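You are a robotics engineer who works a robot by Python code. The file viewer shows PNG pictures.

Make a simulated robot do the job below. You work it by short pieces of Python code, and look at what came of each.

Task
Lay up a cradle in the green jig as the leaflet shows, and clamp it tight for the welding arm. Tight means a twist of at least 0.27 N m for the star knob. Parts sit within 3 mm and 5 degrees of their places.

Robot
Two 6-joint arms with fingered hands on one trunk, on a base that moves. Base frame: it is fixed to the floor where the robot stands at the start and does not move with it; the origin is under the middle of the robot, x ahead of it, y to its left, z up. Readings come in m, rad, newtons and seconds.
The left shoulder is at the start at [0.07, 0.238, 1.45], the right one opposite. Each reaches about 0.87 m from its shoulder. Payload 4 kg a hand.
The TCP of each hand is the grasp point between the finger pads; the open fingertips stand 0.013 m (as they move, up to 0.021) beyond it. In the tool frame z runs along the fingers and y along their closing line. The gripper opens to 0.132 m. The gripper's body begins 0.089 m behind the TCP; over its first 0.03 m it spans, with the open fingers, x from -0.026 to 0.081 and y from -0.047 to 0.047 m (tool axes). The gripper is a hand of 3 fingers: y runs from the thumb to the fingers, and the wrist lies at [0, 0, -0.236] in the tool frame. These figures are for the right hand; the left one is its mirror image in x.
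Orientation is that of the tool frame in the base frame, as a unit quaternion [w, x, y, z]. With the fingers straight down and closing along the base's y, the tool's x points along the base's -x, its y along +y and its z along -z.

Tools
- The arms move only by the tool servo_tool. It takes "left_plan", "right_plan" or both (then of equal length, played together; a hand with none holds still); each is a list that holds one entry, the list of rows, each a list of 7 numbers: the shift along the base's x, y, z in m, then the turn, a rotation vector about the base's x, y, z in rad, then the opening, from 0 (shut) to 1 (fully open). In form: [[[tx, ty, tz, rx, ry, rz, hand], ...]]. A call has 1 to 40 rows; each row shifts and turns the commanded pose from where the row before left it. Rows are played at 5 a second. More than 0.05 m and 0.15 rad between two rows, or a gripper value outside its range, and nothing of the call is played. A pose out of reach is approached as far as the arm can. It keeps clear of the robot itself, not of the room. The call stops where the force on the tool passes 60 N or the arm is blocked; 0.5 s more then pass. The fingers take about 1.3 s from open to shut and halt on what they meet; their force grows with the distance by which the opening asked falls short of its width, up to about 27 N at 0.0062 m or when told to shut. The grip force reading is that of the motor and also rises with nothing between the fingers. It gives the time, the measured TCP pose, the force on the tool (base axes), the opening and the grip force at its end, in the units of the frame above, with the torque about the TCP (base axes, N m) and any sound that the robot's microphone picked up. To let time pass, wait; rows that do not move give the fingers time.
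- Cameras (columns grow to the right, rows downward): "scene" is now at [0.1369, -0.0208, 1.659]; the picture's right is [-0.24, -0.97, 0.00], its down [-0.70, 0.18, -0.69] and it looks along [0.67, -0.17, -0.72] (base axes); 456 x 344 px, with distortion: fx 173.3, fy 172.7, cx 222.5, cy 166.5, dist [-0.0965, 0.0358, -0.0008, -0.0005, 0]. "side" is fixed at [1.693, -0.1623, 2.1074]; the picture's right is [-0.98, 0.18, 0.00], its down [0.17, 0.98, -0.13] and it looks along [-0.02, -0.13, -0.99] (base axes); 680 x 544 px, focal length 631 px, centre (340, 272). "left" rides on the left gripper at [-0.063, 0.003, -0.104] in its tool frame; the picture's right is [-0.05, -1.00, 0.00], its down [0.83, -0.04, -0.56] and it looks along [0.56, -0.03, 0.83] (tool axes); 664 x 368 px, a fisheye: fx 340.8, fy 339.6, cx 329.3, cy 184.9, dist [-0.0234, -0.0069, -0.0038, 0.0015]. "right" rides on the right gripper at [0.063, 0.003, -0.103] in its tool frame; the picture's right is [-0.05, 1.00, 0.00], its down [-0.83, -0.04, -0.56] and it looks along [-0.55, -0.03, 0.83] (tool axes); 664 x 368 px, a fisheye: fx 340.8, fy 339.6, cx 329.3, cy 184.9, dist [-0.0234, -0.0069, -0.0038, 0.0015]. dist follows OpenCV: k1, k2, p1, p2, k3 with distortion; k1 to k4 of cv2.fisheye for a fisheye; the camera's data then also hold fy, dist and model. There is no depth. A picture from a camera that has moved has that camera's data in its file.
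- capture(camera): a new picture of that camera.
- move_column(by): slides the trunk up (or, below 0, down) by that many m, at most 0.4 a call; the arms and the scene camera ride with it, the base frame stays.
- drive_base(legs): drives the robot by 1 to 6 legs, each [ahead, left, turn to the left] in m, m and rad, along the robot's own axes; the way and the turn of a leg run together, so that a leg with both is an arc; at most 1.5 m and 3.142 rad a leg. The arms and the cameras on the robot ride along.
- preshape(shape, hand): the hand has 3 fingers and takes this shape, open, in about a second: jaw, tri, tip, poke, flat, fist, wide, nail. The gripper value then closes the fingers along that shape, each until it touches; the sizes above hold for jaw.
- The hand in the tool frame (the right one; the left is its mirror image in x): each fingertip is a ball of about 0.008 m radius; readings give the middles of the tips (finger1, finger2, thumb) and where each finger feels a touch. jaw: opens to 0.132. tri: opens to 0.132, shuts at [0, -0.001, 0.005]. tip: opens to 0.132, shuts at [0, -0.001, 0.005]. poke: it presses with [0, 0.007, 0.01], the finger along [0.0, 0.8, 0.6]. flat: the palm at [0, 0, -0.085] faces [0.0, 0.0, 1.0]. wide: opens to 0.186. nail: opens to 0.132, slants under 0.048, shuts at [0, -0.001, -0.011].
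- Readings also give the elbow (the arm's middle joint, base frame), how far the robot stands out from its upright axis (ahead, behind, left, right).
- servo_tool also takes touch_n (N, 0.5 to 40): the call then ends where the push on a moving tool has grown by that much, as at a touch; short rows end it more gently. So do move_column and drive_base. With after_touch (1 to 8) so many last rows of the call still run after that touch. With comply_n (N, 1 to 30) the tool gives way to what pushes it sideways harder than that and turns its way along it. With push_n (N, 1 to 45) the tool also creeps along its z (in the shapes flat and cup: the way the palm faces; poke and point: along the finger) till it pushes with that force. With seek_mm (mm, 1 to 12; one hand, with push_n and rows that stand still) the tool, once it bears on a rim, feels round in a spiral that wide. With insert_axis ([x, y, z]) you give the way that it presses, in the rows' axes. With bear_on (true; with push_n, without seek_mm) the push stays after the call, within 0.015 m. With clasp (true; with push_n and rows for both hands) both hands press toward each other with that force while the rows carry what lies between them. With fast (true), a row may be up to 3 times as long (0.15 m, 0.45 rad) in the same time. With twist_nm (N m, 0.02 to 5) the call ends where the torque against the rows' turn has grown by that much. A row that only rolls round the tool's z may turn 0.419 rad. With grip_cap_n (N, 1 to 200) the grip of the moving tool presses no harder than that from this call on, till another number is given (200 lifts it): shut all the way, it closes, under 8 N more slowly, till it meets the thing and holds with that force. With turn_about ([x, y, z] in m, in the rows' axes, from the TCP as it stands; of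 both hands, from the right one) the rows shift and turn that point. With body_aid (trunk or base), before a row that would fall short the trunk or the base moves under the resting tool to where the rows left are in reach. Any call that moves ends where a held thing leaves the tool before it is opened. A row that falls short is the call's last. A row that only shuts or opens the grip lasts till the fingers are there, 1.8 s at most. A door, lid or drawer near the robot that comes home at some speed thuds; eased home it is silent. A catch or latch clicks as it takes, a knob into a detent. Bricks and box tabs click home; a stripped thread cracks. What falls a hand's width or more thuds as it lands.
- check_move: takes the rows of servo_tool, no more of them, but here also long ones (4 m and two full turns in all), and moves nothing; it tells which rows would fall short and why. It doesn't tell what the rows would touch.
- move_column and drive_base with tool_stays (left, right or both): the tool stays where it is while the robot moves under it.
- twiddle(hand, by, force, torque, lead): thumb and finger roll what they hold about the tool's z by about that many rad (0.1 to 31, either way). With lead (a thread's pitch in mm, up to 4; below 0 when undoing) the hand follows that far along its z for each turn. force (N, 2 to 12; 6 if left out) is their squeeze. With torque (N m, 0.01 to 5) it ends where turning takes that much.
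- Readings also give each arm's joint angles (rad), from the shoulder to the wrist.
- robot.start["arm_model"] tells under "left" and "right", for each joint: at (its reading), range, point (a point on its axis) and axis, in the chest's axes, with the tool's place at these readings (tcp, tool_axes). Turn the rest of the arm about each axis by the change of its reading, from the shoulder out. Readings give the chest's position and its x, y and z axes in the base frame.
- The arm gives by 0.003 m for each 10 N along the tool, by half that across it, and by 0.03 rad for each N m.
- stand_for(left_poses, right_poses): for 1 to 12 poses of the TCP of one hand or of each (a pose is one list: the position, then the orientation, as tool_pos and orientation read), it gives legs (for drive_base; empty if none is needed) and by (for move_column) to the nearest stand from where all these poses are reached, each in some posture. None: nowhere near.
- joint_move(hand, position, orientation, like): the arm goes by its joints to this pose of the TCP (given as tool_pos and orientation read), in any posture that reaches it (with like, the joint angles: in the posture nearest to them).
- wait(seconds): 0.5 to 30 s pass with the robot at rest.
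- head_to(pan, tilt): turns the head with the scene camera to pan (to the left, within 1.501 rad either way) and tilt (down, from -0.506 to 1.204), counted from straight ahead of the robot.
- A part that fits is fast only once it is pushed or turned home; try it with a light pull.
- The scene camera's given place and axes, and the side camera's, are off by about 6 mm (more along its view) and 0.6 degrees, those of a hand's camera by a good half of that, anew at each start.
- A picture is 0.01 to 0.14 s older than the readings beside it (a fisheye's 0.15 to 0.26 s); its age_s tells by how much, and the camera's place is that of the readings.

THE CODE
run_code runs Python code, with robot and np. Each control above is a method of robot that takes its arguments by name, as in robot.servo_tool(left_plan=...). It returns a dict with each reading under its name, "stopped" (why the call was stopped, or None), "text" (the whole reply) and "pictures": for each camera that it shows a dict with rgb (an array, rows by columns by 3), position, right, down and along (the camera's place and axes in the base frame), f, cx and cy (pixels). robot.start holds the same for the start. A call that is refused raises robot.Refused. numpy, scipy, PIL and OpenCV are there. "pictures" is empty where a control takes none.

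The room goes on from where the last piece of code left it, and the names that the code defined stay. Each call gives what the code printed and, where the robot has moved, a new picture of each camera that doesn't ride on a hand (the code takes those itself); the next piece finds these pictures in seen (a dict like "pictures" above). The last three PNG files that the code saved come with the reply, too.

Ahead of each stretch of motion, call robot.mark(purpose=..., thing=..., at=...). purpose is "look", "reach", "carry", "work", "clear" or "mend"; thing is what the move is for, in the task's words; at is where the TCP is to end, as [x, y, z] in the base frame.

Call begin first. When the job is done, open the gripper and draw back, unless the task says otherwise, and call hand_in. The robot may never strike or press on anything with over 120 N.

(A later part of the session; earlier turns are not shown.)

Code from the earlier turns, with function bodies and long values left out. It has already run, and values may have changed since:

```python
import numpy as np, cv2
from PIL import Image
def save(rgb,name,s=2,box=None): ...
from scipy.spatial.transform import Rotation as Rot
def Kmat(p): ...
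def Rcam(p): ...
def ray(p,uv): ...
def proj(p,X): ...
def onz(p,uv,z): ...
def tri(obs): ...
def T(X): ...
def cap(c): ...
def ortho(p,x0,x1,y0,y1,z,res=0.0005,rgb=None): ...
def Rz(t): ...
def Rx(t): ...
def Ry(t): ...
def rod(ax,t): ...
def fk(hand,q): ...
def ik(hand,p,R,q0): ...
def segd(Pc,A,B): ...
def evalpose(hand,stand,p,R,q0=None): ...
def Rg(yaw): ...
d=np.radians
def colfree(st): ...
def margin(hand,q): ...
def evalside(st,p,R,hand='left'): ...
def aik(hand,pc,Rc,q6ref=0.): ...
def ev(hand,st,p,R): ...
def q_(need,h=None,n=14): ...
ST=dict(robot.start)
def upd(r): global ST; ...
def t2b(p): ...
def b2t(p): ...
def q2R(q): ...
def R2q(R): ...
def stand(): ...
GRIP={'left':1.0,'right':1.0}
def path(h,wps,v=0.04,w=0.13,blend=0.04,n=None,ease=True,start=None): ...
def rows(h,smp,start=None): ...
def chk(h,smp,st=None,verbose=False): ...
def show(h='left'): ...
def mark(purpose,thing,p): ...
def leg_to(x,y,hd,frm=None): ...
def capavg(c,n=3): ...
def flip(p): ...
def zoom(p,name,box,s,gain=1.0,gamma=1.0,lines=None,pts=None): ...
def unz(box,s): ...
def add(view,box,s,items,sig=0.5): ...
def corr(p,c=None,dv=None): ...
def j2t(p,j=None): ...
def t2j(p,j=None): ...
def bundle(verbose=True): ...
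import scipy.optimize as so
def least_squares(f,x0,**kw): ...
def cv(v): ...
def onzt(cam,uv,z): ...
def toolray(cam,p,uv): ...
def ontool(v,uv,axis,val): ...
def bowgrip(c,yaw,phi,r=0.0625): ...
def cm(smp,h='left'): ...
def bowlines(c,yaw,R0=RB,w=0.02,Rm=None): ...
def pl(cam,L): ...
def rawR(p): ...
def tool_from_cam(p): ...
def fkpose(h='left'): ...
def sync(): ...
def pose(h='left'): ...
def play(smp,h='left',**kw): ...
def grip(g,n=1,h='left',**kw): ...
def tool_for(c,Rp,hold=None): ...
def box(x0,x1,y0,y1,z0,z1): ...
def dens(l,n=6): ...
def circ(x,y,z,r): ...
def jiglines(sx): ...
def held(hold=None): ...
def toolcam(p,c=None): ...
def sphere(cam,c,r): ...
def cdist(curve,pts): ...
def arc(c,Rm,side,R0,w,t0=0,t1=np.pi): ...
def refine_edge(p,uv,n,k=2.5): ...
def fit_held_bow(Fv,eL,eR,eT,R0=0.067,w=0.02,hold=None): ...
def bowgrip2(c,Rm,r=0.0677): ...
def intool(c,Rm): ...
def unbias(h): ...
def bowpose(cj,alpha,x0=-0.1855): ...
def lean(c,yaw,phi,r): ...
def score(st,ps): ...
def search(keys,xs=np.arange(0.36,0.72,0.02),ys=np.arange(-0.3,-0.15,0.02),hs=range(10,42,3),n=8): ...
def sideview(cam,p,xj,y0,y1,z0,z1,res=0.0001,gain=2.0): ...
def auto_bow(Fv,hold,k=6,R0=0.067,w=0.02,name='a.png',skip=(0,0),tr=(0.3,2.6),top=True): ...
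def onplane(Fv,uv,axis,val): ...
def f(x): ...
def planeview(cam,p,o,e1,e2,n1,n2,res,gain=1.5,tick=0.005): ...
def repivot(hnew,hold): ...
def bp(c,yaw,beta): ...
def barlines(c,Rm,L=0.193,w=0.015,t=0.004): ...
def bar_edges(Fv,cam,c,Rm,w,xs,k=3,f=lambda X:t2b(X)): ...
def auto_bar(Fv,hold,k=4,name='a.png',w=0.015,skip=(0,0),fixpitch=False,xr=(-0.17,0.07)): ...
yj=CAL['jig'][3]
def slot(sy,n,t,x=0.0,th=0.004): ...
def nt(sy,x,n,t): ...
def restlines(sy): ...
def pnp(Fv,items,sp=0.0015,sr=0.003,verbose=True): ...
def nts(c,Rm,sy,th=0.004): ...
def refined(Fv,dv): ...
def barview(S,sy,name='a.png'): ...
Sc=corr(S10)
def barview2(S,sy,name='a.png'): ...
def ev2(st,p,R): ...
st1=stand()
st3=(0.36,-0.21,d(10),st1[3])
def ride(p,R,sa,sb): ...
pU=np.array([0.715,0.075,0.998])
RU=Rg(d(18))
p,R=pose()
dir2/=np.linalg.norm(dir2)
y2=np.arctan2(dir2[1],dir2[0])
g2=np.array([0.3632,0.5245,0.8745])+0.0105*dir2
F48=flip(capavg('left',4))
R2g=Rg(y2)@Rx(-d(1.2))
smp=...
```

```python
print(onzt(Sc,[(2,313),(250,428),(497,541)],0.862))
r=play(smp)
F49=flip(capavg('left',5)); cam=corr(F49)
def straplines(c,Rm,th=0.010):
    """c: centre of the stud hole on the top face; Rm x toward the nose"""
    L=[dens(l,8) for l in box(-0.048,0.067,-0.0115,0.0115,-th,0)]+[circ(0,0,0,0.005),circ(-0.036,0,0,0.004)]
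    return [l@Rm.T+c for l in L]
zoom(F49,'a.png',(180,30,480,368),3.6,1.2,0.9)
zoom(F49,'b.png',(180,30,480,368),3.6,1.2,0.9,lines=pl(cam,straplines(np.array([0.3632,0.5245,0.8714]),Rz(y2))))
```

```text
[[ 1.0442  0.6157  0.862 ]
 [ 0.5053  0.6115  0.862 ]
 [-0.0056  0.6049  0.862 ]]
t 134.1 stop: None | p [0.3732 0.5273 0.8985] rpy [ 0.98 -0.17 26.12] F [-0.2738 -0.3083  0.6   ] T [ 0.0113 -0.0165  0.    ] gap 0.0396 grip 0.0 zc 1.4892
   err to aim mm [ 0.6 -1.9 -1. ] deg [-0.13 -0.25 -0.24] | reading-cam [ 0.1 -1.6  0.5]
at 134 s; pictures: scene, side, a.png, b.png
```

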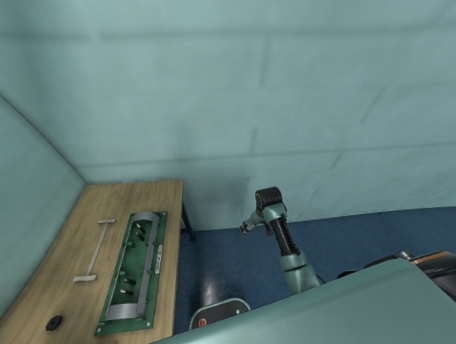

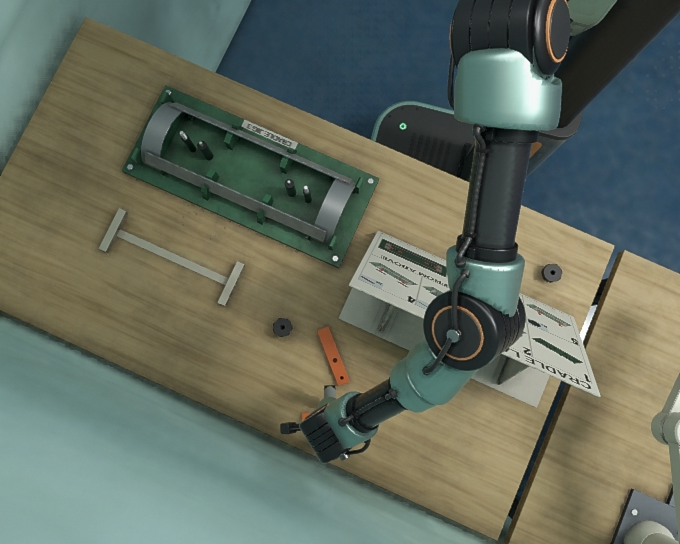

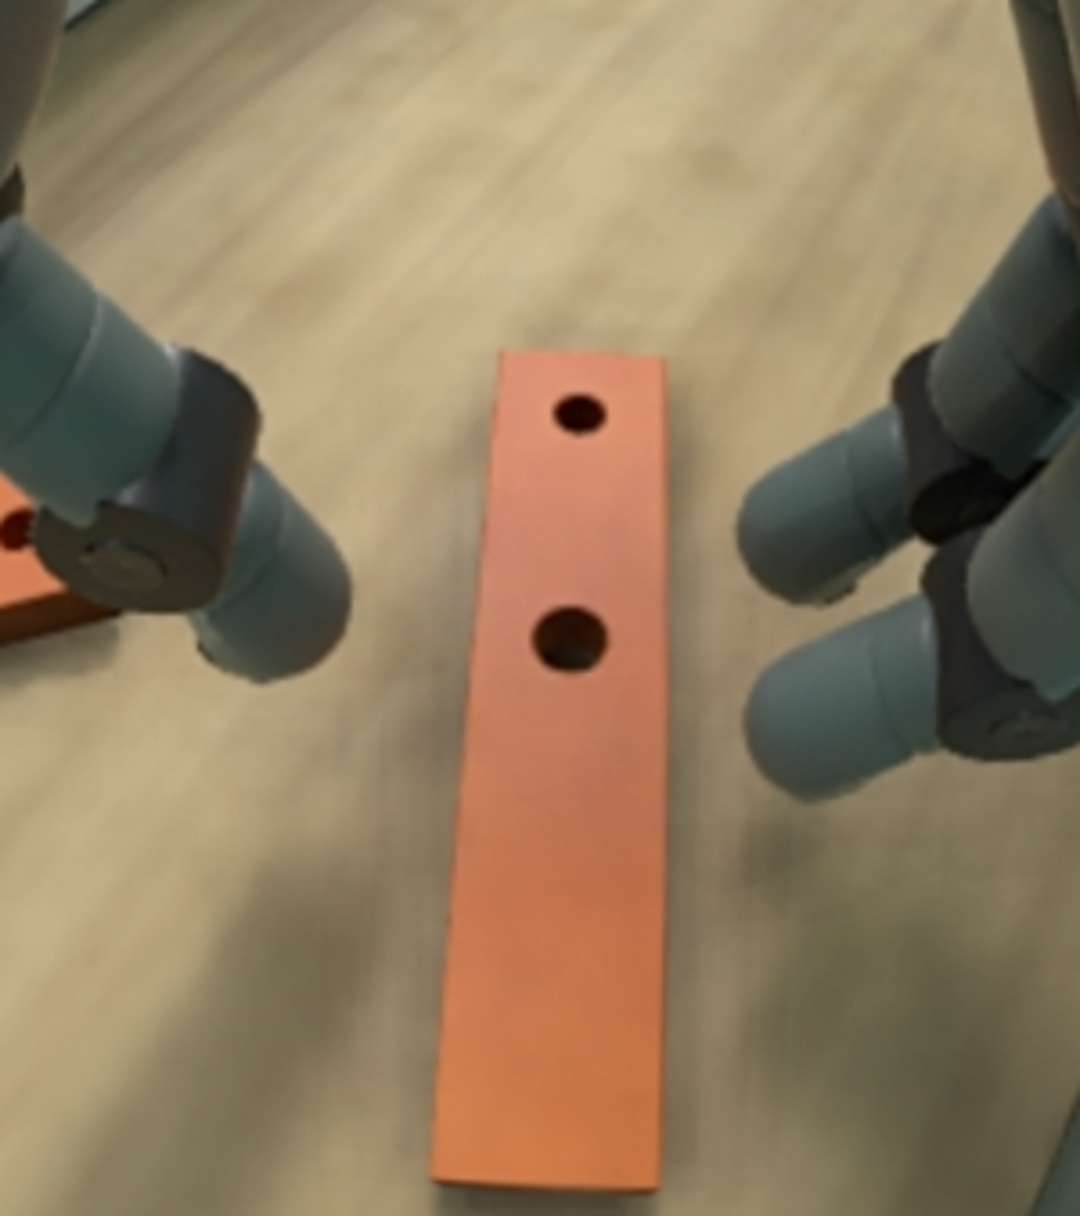

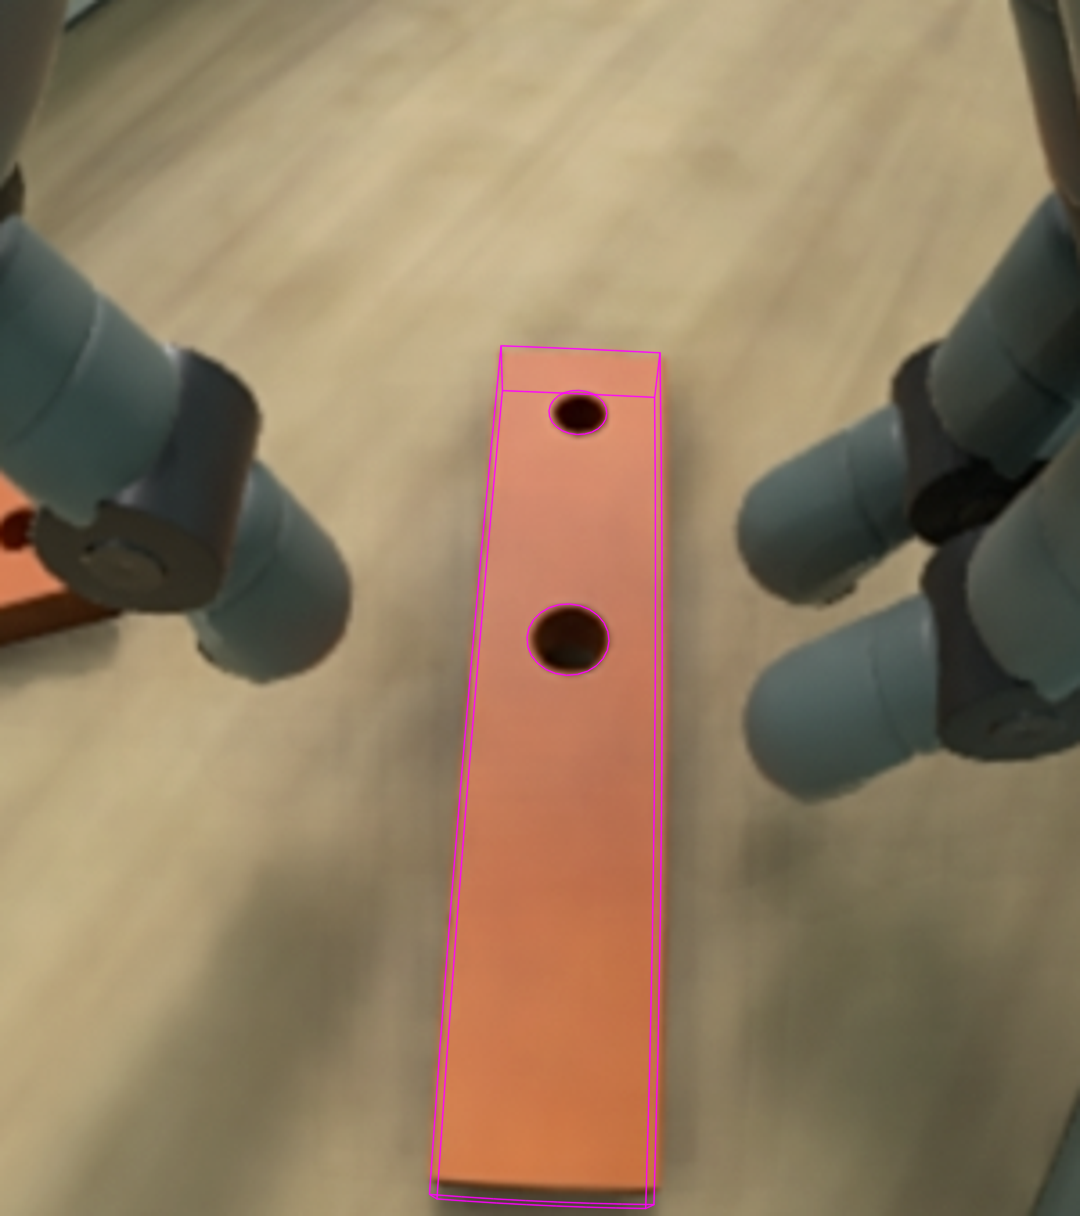

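```python
SD=dict(w=0.012,x0=-0.0475,x1=0.066,r1=0.00475,r2=0.0037,s=0.036)
def strap_model(SD,skip=None):
    P=[];N=[]
    for x in np.arange(SD['x0']+0.004,SD['x1']-0.003,0.003):
        if skip and skip[0]<x<skip[1]: continue
        for sd in(-1,1): P.append([x,sd*SD['w'],0]);N.append([0,sd,0])
    for y in np.linspace(-0.008,0.008,7): P+=[[SD['x0'],y,0],[SD['x1'],y,0]];N+=[[-1,0,0],[1,0,0]]
    for a in np.arange(0,2*np.pi,np.pi/10):
        c_,s_=np.cos(a),np.sin(a); P+=[[SD['r1']*c_,SD['r1']*s_,0],[-SD['s']+SD['r2']*c_,SD['r2']*s_,0]];N+=[[-c_,-s_,0]]*2
    return np.array(P),np.array(N,float)
from scipy.ndimage import map_coordinates
def edge_on(img,uv,n,k):
    ts=np.arange(-k-1,k+1.01,0.1); v=map_coordinates(img,[uv[1]+ts*n[1],uv[0]+ts*n[0]],order=3,mode='nearest',prefilter=False)
    g=-np.gradient(v,ts); g[:10]=0; g[-10:]=0; i=np.argmax(g); m=(np.abs(ts-ts[i])<1.3)&(g>0.4*g[i]); return (g[m]*ts[m]).sum()/max(g[m].sum(),1e-9),g[i]
def auto_strap(Fv,hold,k=5,skip=None,dims=False,level=None,name='a.png',box_=(200,20,480,368),draw=True):
    """hold: stud-hole centre (top face) and axes in the tool frame"""
    global SD
    tc=toolcam(Fv); hp,hR=hold; rgb=Fv['rgb'].astype(float); img=rgb[...,0]-rgb[...,1]*0.0; img2=rgb[...,0]-rgb[...,1]
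    hp0,hR0=hold; sd_=dict(SD)
    for kk in(k,2.5,2):
        P,N=strap_model(sd_,skip); uv=proj(tc,P@hR.T+hp); T_=np.cross([0,0,1],N); ut=proj(tc,(P+0.0003*T_)@hR.T+hp)-uv; un=proj(tc,(P+0.0003*N)@hR.T+hp)-uv
        nn=np.c_[-ut[:,1],ut[:,0]]; nn/=np.linalg.norm(nn,axis=1)[:,None]; nn*=np.sign((nn*un).sum(1))[:,None]
        hole=np.arange(len(P))>=len(P)-40
        e=np.array([edge_on(img if h_ else img2,q,n_,kk) for q,n_,h_ in zip(uv,nn,hole)]); ok=(uv[:,1]>4)&(uv[:,1]<363)&(e[:,1]>4); E=uv+nn*e[:,:1]
        keys=list(sd_) if dims else []
        def up(x): return hp+x[:3],Rot.from_rotvec(x[3:6]).as_matrix()@hR,{**sd_,**{k_:sd_[k_]+x[6+i] for i,k_ in enumerate(keys)}}
        nP=len(P)
        def f(x):
            c,Rm,s2=up(x); P2=P.copy()
            if dims:
                P2[:,1]=np.where(N[:,1]**2*(~hole)>0.9,np.sign(P[:,1])*s2['w'],P[:,1]); P2[(N[:,0]<-0.9)&~hole,0]=s2['x0']; P2[(N[:,0]>0.9)&~hole,0]=s2['x1']; P2[hole]=strap_model(s2,skip)[0][-40:]
            r_=((proj(tc,P2@Rm.T+c)-E)*nn).sum(1)[ok]/0.3
            rv=Rot.from_matrix(hR0.T@Rm).as_rotvec()
            return np.r_[r_,rv[0]/(1e-4 if level else 0.01),rv[1]/(1e-4 if level else 0.02),(c[2]-hp0[2])/(1e-5 if dims else 0.01)]
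        s=so.least_squares(f,np.zeros(6+len(keys)),x_scale=0.001,loss='soft_l1',f_scale=1.5); hp,hR,sd_=up(s.x)
    if dims: SD=sd_; print({k_:round(v,5) for k_,v in SD.items()})
    print('stud hole in tool',(hp*1000).round(2),'nose axis',hR[:,0],'y axis',hR[:,1],'rms',(0.3*np.sqrt((s.fun[:-3]**2).mean())).round(2))
    if draw: zoom(Fv,name,box_,3.6,1.2,0.9,lines=[proj(tc,l) for l in slines(hp,hR)],pts=E[ok])
    return hp,hR
def slines(c,Rm): return [l@Rm.T+c for l in [dens(box(SD['x0'],SD['x1'],-SD['w'],SD['w'],-0.01,0)[1],8),circ(0,0,0,SD['r1']),circ(-SD['s'],0,0,SD['r2'])]]
hs0=intool(np.array([0.3632,0.5245,0.8714]),Rz(y2)); print(hs0[0])
hs1=auto_strap(F49,hs0,dims=True,level=True)
```

```text
[0.0103 0.0014 0.0271]
{'w': np.float64(0.01186), 'x0': np.float64(-0.04742), 'x1': np.float64(0.06546), 'r1': np.float64(0.00459), 'r2': np.float64(0.00353), 's': np.float64(0.03568)}
stud hole in tool [10.22  1.72 27.08] nose axis [-1.      0.0026  0.0029] y axis [0.0027 0.9999 0.017 ] rms 0.17
at 134 s; pictures: a.png
```

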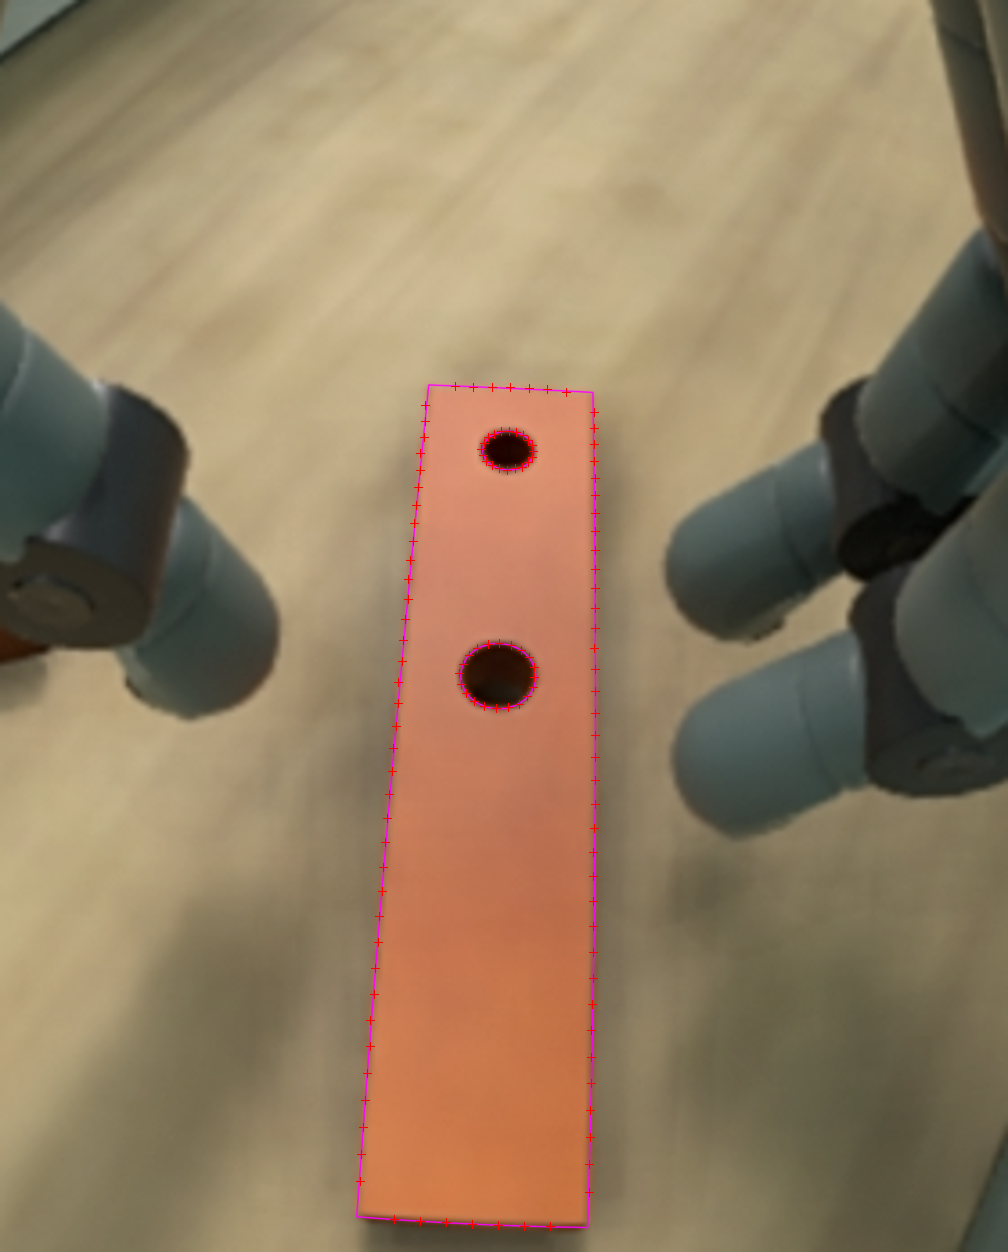

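```python
sc=0.036/SD['s']; SD={k:v*sc for k,v in SD.items()}
hs1=auto_strap(F49,hs1,level=True,draw=False)
p,R=pose(); off=np.array([hs1[0][0]-0.010,hs1[0][1]-0.0002,0]); dz=hs1[0][2]+0.010-0.0129
pa=p+R@off+[0,0,-(dz-0.005)]+R@[0,0,0]*0; pb=pa+[0,0,-0.008]
# straight down in the table frame; the small roll's side shift is taken out
pa[:2]+=(R@[0,0,hs1[0][2]])[:2]; pb[:2]=pa[:2]
smp=path('left',[(pa,R,0.26)],n=4,ease=False)+path('left',[(pb,R,0.26)],n=4,ease=False,start=(pa,R)); smp=[(a,b,min(c,0.26) if i>3 else c) for i,(a,b,c) in enumerate(smp)]
r=play(smp,touch_n=2.5); print(ST['left_fingertips'])
F50=flip(capavg('left',5)); p2,R2=pose(); h_=(R2.T@(p+R@hs1[0]-p2),R2.T@R@hs1[1]); print(h_[0])
hs2=auto_strap(F50,h_,k=6)
```

```text
stud hole in tool [10.87  1.7  28.24] nose axis [-1.      0.0025  0.0029] y axis [0.0026 0.9999 0.017 ] rms 0.16
t 136.3 stop: stopped in row 8 (left hand): the force on the tool changed by as much as was asked; the commanded pose now lies on the row's line, as far along as the tool got | p [0.371  0.5298 0.8737] rpy [ 0.86 -0.08 26.25] F [-0.4043 -1.0032  3.    ] T [-0.1047 -0.0595 -0.01  ] gap 0.035 grip 0.1 zc 1.4887
   err to aim mm [-0.6  1.   3.5] deg [-0.14  0.02  0.13] | reading-cam [-1.  -1.1  0.8]
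    ['left_touch: [-, -, [0.0012, -0.0302, 0.0143]]', "stopped in row 8 (left hand): the force on the tool changed by as much as was asked; the commanded pose now lies on the row's line, as far along as the tool got"]
[[-0.0128, 0.0246, 0.0057], [0.0117, 0.0257, 0.0042], [0.0001, -0.0276, 0.0037]]
[ 0.0099 -0.001   0.0034]
stud hole in tool [ 8.87 -0.76  3.86] nose axis [-1.     0.002  0.005] y axis [0.0021 0.9999 0.0133] rms 0.15
at 136 s; pictures: scene, side, a.png
```

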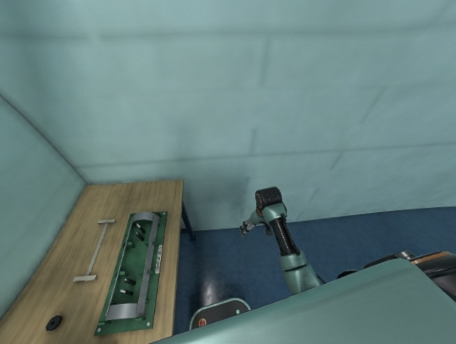

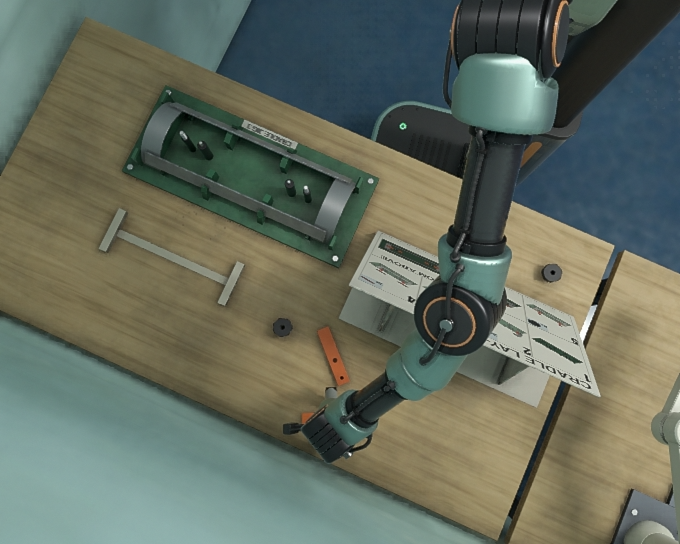

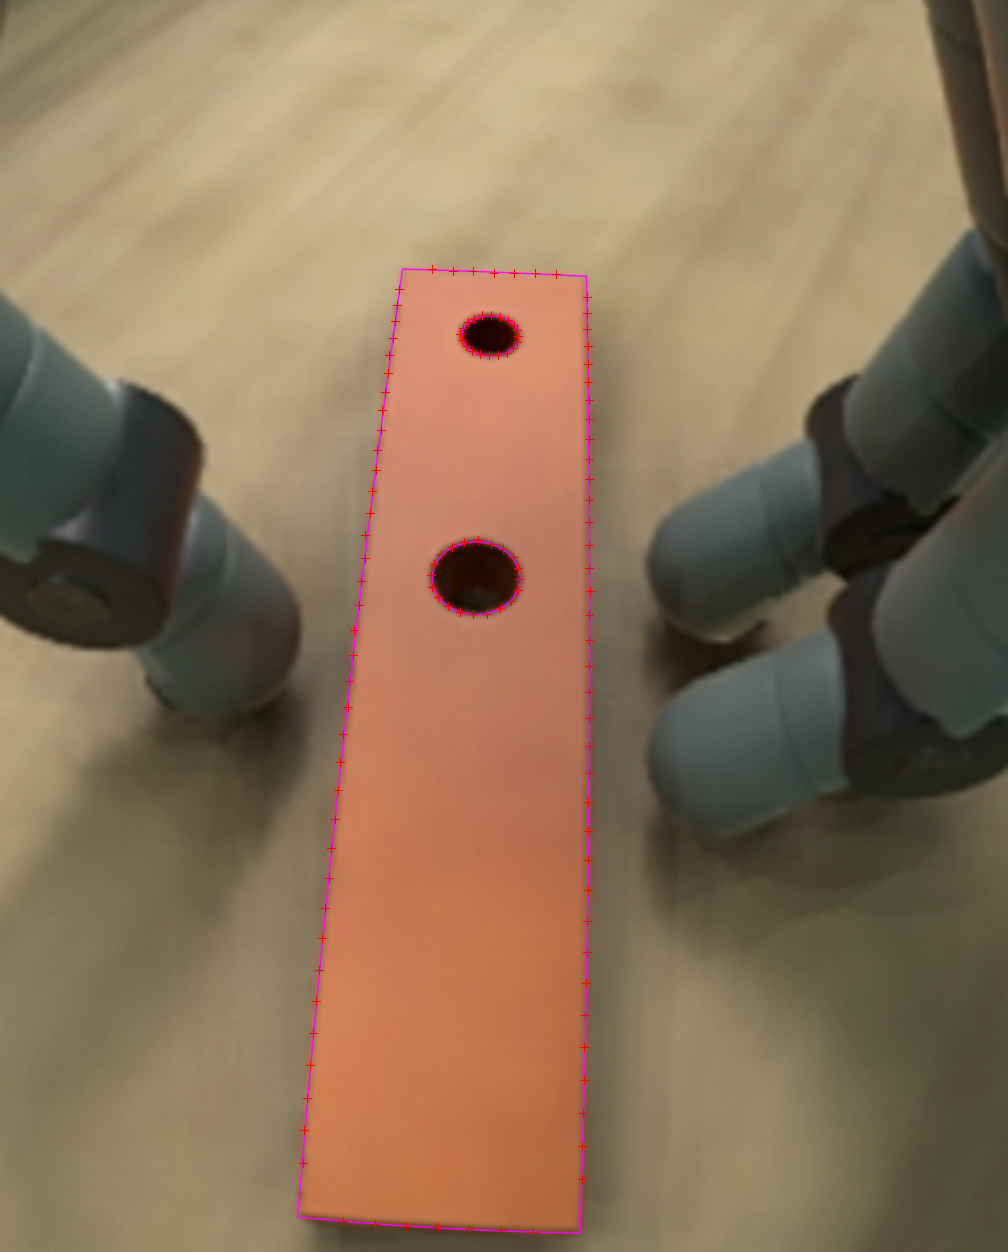

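```python
ims={k:v for k,v in globals().items() if isinstance(v,dict) and 'rgb' in v and k.startswith('F') and k[1:].isdigit() and 17<=int(k[1:])<=30}
tiles=[]
for k in sorted(ims):
    im=cv2.resize(ims[k]['rgb'][40:300,130:530],None,fx=0.85,fy=0.85).copy(); cv2.putText(im,k,(5,20),0,0.7,(255,0,0),2); tiles.append(im)
while len(tiles)%4: tiles.append(tiles[0]*0)
Image.fromarray(np.concatenate([np.concatenate(tiles[i:i+4],1) for i in range(0,len(tiles),4)],0)).save('a.png')
zoom(F50,'b.png',(200,120,460,280),5.3,1.6,0.8)
```

```text
at 136 s; pictures: a.png, b.png
```

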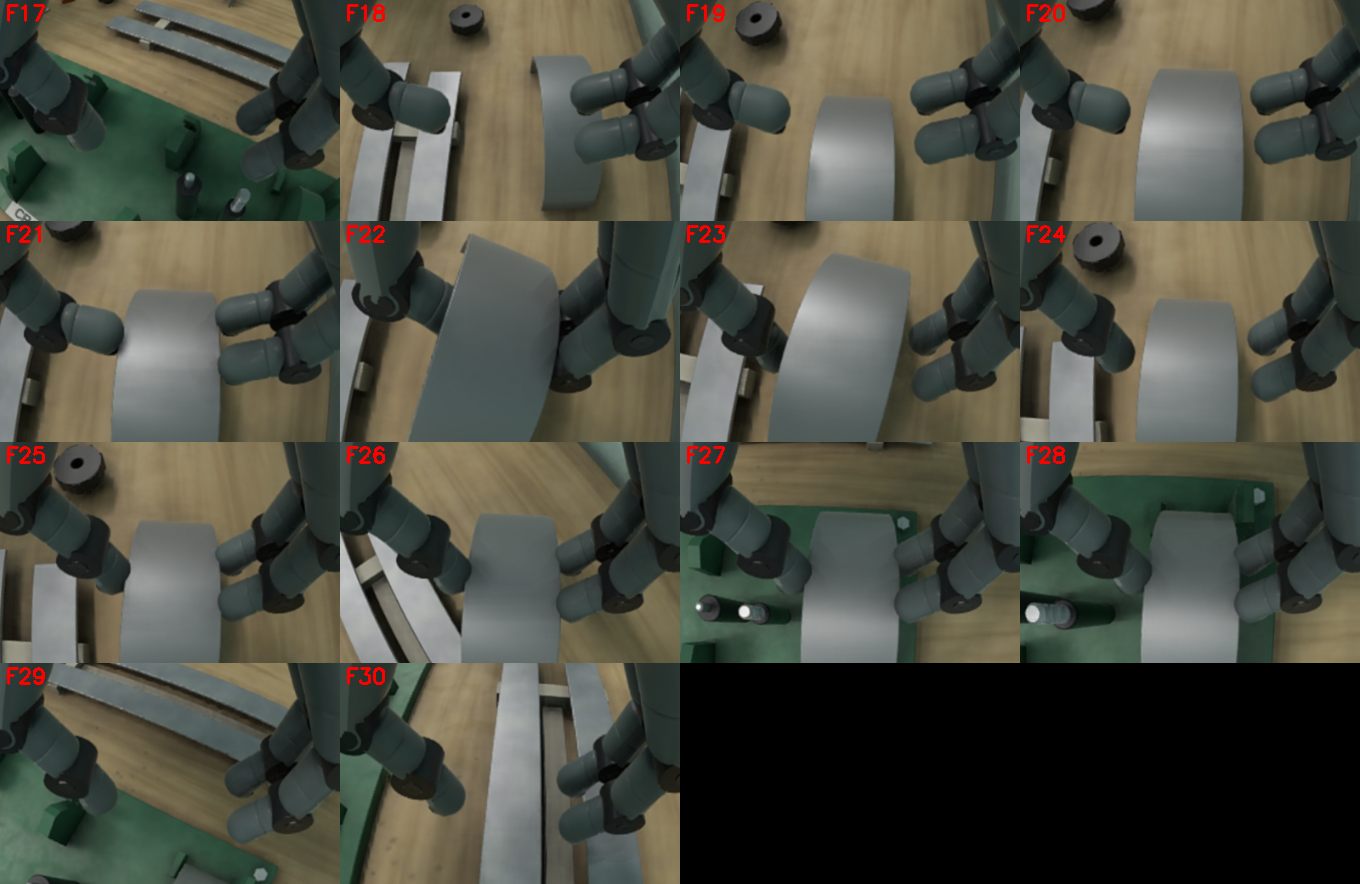

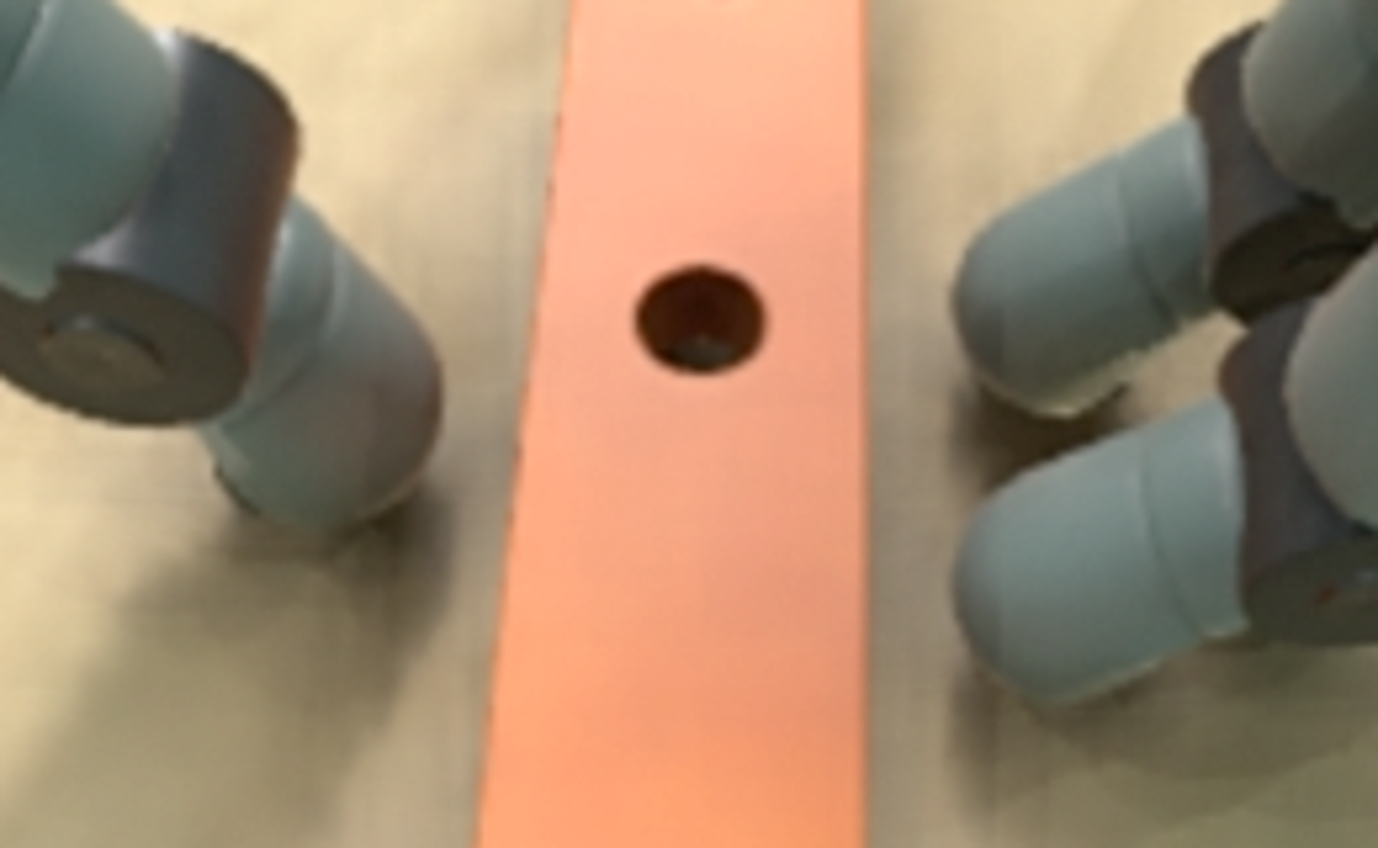

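```python
p,R=pose(); cS=p+R@hs2[0]; RS=R@hs2[1]; yS=np.arctan2(RS[1,0],RS[0,0]); print(cS,np.degrees(yS))
cS=np.array([0.3627,0.5246,0.8705])*0.5+cS*0.5
Rn=Rg(yS); gS=cS+0.010*Rz(yS)[:,0]
mark('reach','orange strap',[gS[0],gS[1],0.8595])
smp=path('left',[(p+[0,0,0.016],R,0.3),(p+[0.009,-0.02,0.024],Rn,0.45)],v=0.014,blend=0.008); r=play(smp)
r=upd(robot.preshape(shape='nail',hand='left')); GRIP['left']=1.0; sync(); show(); print(ST['left_fingertips'])
p,R=pose()
smp=[(p,Rn,0.8),(p,Rn,0.62)]+path('left',[([gS[0],gS[1],0.884],Rn,0.27)],n=4,start=(p,Rn)); smp=[(a,b,g) for (a,b,c),g in zip(smp,[0.8,0.6,0.42,0.3,0.27,0.27])]
r=play(smp); print(ST['left_fingertips'])
F51=flip(capavg('left',5)); hs3=auto_strap(F51,intool(cS,Rz(yS)),k=8,skip=(-0.03,0.035))
```

```text
[0.3634 0.5252 0.8698] 26.365714874326397
t 137.7 stop: None | p [0.3802 0.509  0.8991] rpy [ 0.77  0.1  26.26] F [-0.2215 -0.0303 -0.2   ] T [-0.0278  0.0052  0.    ] gap 0.0594 grip 0.0 zc 1.4901
   err to aim mm [ 0.2 -0.8  1.4] deg [ 0.64  0.43 -0.1 ] | reading-cam [-1.2 -0.6 -0.5]
t 138.6 stop: None | p [0.3801 0.5091 0.899 ] rpy [ 0.71  0.11 26.26] F [-0.3302 -0.2257 -0.9   ] T [ 0.003  -0.0222 -0.03  ] gap 0.1311 grip 0.1 zc 1.4901
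[[-0.0124, 0.0732, 0.0061], [0.0118, 0.0729, 0.006], [0.0001, -0.0736, 0.005]]
t 141.3 stop: None | p [0.3719 0.5296 0.8825] rpy [-0.12  0.17 26.79] F [0.1087 0.1954 0.    ] T [-0.0222 -0.003  -0.02  ] gap 0.0366 grip 0.2 zc 1.4901
   err to aim mm [-0.1  0.3 -1.5] deg [-0.19  0.1   0.43] | reading-cam [-0.8 -0.8 -0.3]
[[-0.012, 0.0251, -0.0107], [0.0122, 0.0255, -0.0113], [-0.0009, -0.0293, -0.0105]]
stud hole in tool [11.02 -0.95 13.28] nose axis [-1.     -0.0063 -0.0001] y axis [-0.0063  0.9999 -0.008 ] rms 0.12
at 141 s; pictures: scene, side, a.png
```

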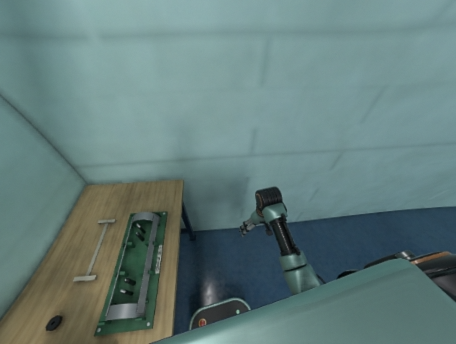

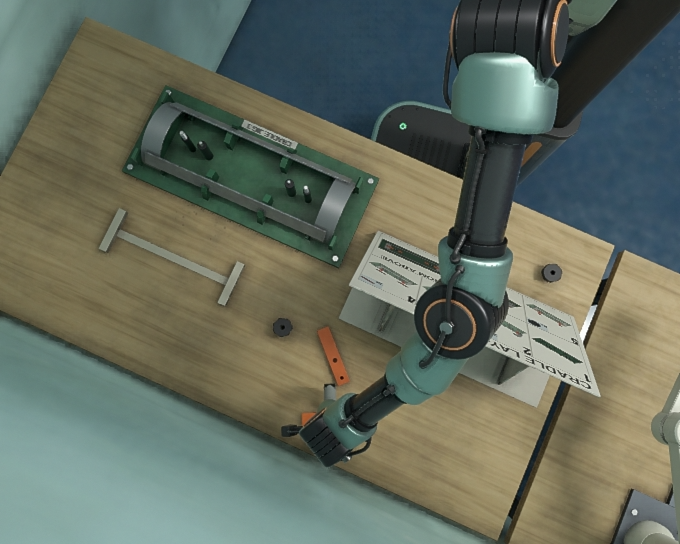

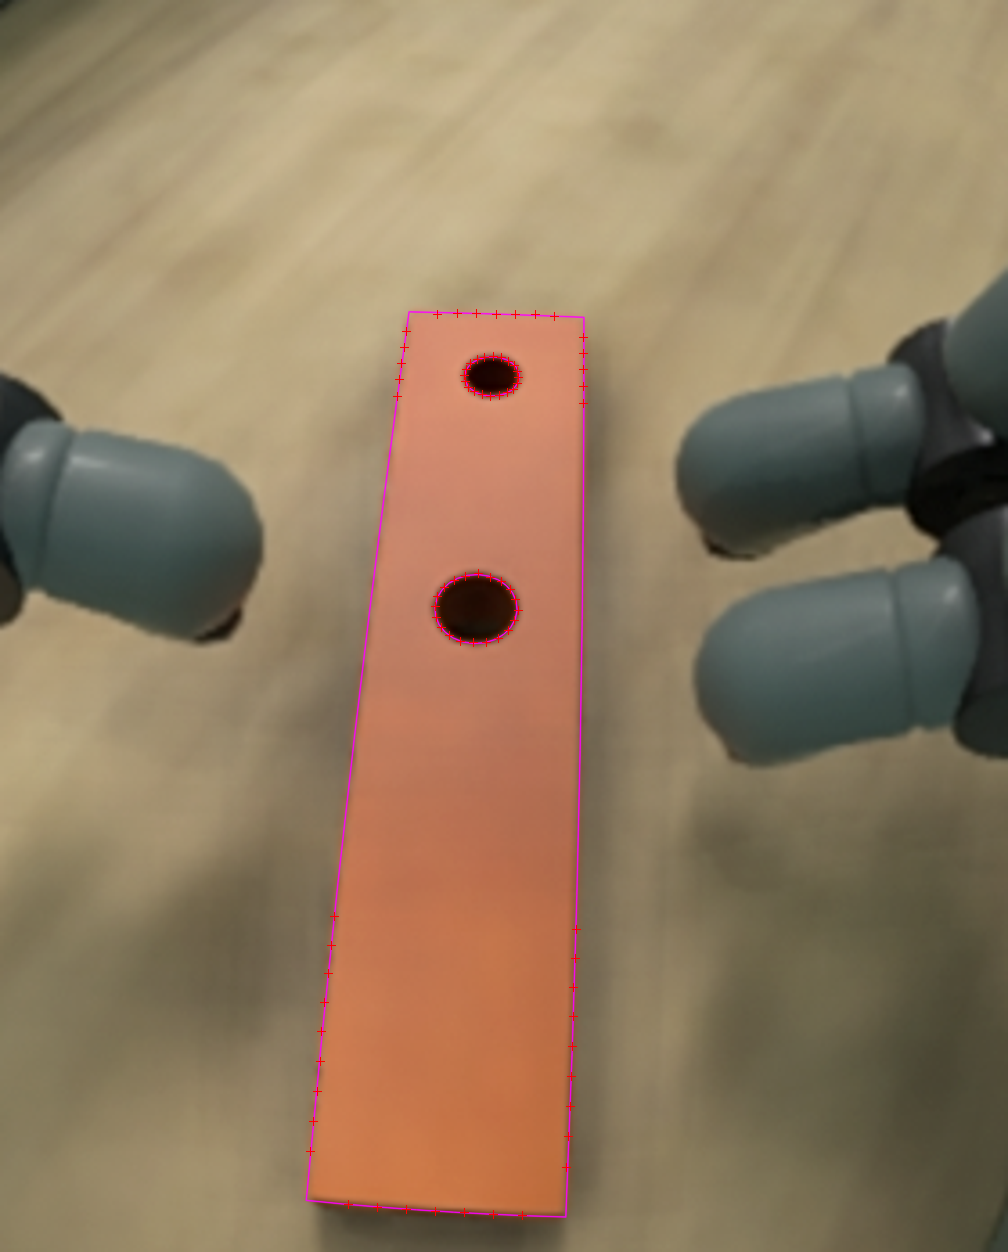

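```python
p,R=pose(); R1=Rg(yS-0.001)
pa=p+R@[0.001,0.0003,0]+[0,0,-0.019]; pb=pa+[0,0,-0.011]
smp=path('left',[(pa,R1,0.27)],n=4,ease=False)+path('left',[(pb,R1,0.27)],n=5,ease=False,start=(pa,R1))
r=play(smp,touch_n=2.5); print(ST['left_fingertips'])
F52=flip(capavg('left',5)); p2,R2=pose(); h_=(R2.T@(p+R@hs3[0]-p2),R2.T@R@hs3[1]); print(h_[0])
hs4=auto_strap(F52,h_,k=6,skip=(-0.02,0.035))
```

```text
t 143.7 stop: stopped in row 9 (left hand): the force on the tool changed by as much as was asked; the commanded pose now lies on the row's line, as far along as the tool got | p [0.37   0.5288 0.8567] rpy [-0.15 -0.23 26.11] F [ 0.5037 -0.3824  2.7   ] T [0.0908 0.0621 0.03  ] gap 0.0356 grip 0.1 zc 1.4901
   err to aim mm [-0.8 -0.7  4.2] deg [-0.03 -0.27 -0.2 ] | reading-cam [ 0.4  0.4 -0.2]
    ['left_touch: [[-0.0091, 0.0213, -0.0029], [0.0142, 0.0205, -0.0024], -]', "stopped in row 9 (left hand): the force on the tool changed by as much as was asked; the commanded pose now lies on the row's line, as far along as the tool got"]
[[-0.012, 0.0251, -0.0107], [0.0122, 0.0255, -0.0113], [-0.0001, -0.0269, -0.012]]
[ 0.0089 -0.0012 -0.0126]
stud hole in tool [  8.99  -1.   -13.57] nose axis [-1.      0.0035  0.0061] y axis [ 0.0034  1.     -0.0067] rms 0.17
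at 144 s; pictures: scene, side, a.png
```

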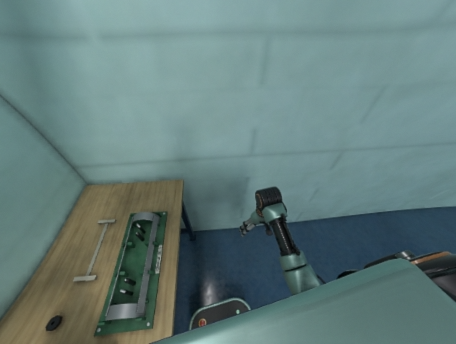

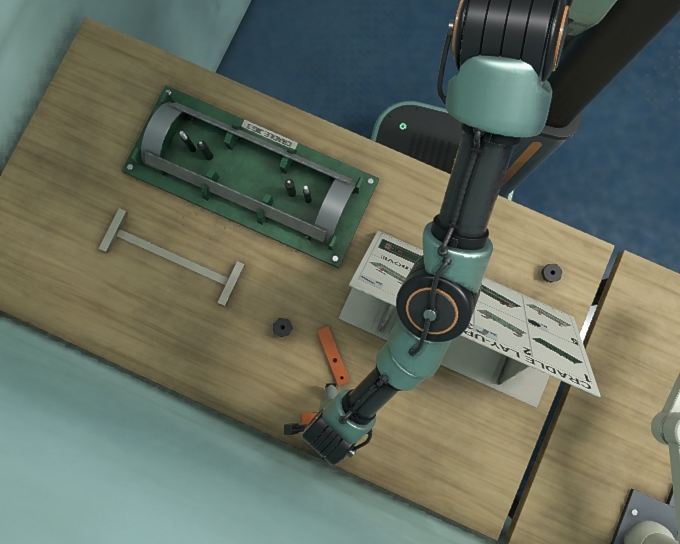

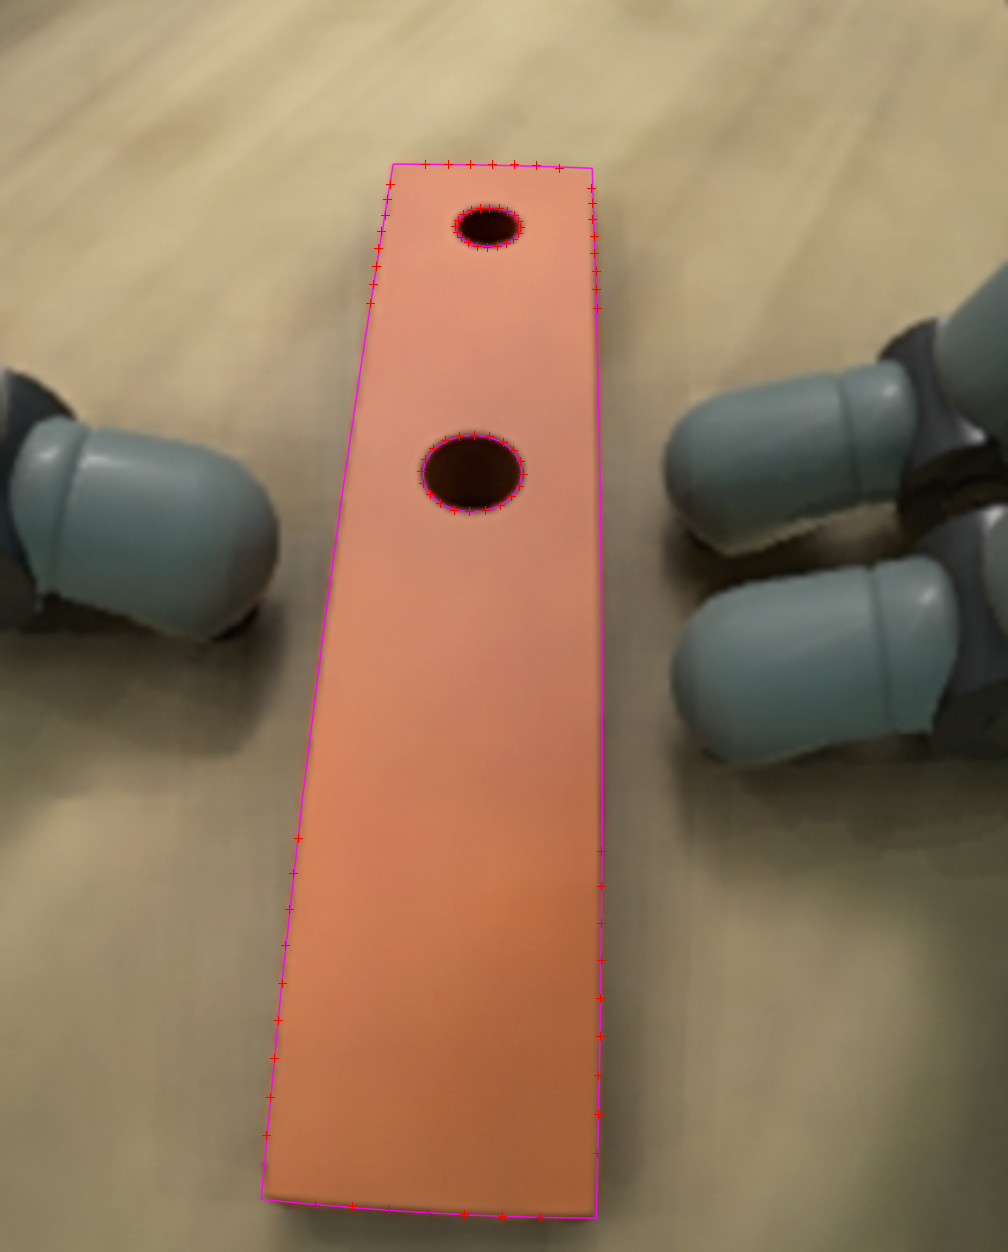

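```python
r=grip(0.0,n=1,grip_cap_n=16,push_n=3)
F53=flip(capavg('left',5)); hs5=auto_strap(F53,hs4,k=6,skip=(-0.02,0.035))
```

```text
t 145.7 stop: None | p [0.3703 0.5302 0.8561] rpy [-0.24 -0.32 26.16] F [0.0354 1.7201 2.4   ] T [ 0.0278 -0.0052  0.01  ] gap 0.0191 grip 16.5 zc 1.4895
   tips [[-0.0119, 0.0159, -0.0108], [0.012, 0.0153, -0.0121], [0.0001, -0.0197, -0.0131]]
    ['left_touch: [[-0.0103, 0.0119, -0.0101], [0.0125, 0.0115, -0.0113], [-0.0003, -0.014, -0.0121]]']
stud hole in tool [  9.14  -1.77 -14.28] nose axis [-1.     -0.0029  0.009 ] y axis [-0.003   0.9999 -0.012 ] rms 0.17
at 146 s; pictures: scene, side, a.png
```

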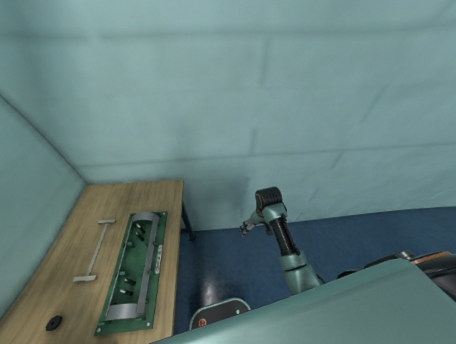

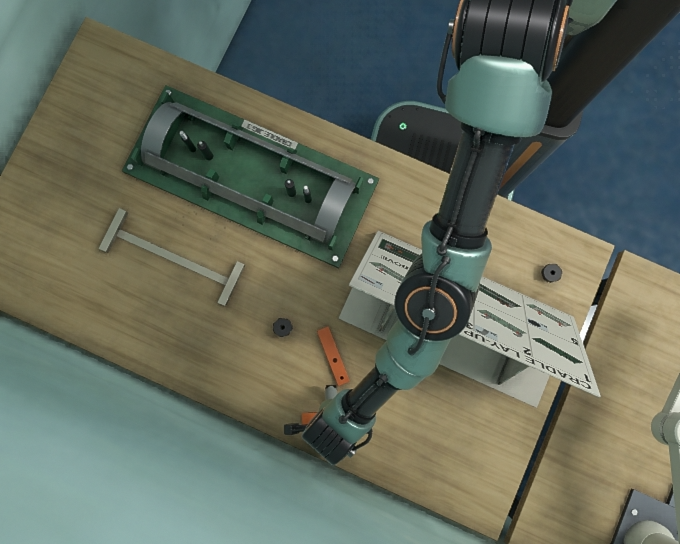

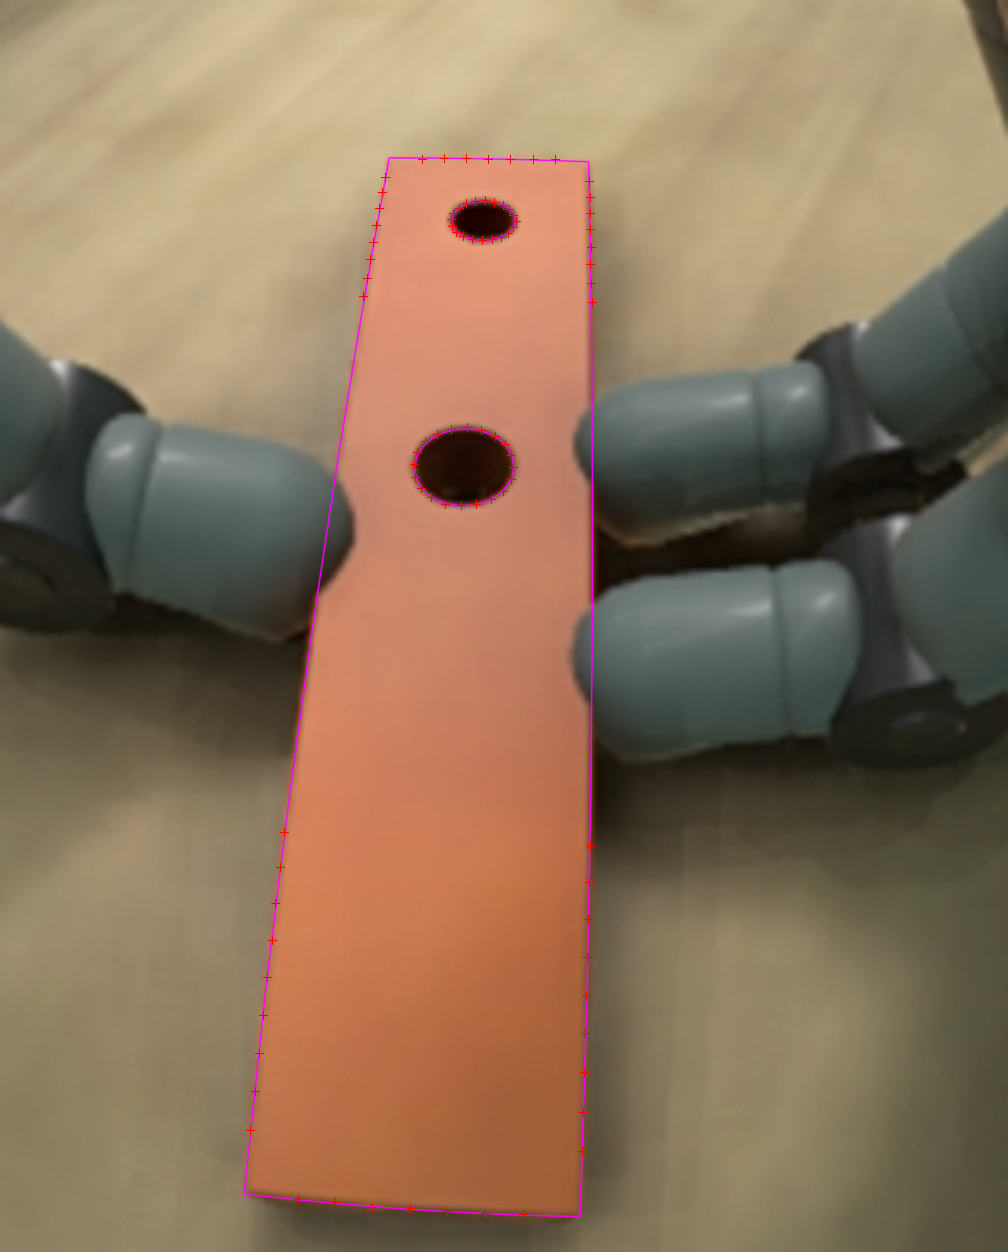

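```python
def strap_goal(sx,dz=0.0,dy=0.0,dx=0.0):
    return j2t([sx*0.128+dx,dy,0.0775+dz]),Rz(yj+(0 if sx>0 else -np.pi))
HOLD=hs5; pG,RG_=tool_for(*strap_goal(1)); print(pG)
mark('carry','orange strap',pG)
p,R=pose()
smp=path('left',[(p+[0,0,0.032],R,0.0)],n=4,ease=False); r=play(smp); print(ST['left_fingertips'])
F54=flip(capavg('left',5)); hs6=auto_strap(F54,hs5,k=6,skip=(-0.02,0.035))
```

```text
[0.8579 0.1636 0.9358]
t 146.9 stop: None | p [0.3712 0.5301 0.8867] rpy [-0.28 -0.23 26.27] F [-0.3344  0.1348 -2.7   ] T [-0.0061  0.0443  0.02  ] gap 0.0185 grip 16.3 zc 1.4892
   err to aim mm [ 0.9 -0.1 -1.4] deg [-0.08  0.06  0.1 ] | reading-cam [-1.1 -0.5  0.5]
    ['left_touch: [[-0.0113, 0.0112, -0.0107], [0.0121, 0.0106, -0.0117], [0.0005, -0.0126, -0.0114]]']
[[-0.0119, 0.0159, -0.0108], [0.0123, 0.0158, -0.0104], [0.0001, -0.0202, -0.0126]]
stud hole in tool [  9.08  -1.74 -13.82] nose axis [-0.9997 -0.0063  0.0251] y axis [-0.0064  1.     -0.0043] rms 0.2
at 147 s; pictures: scene, side, a.png
```

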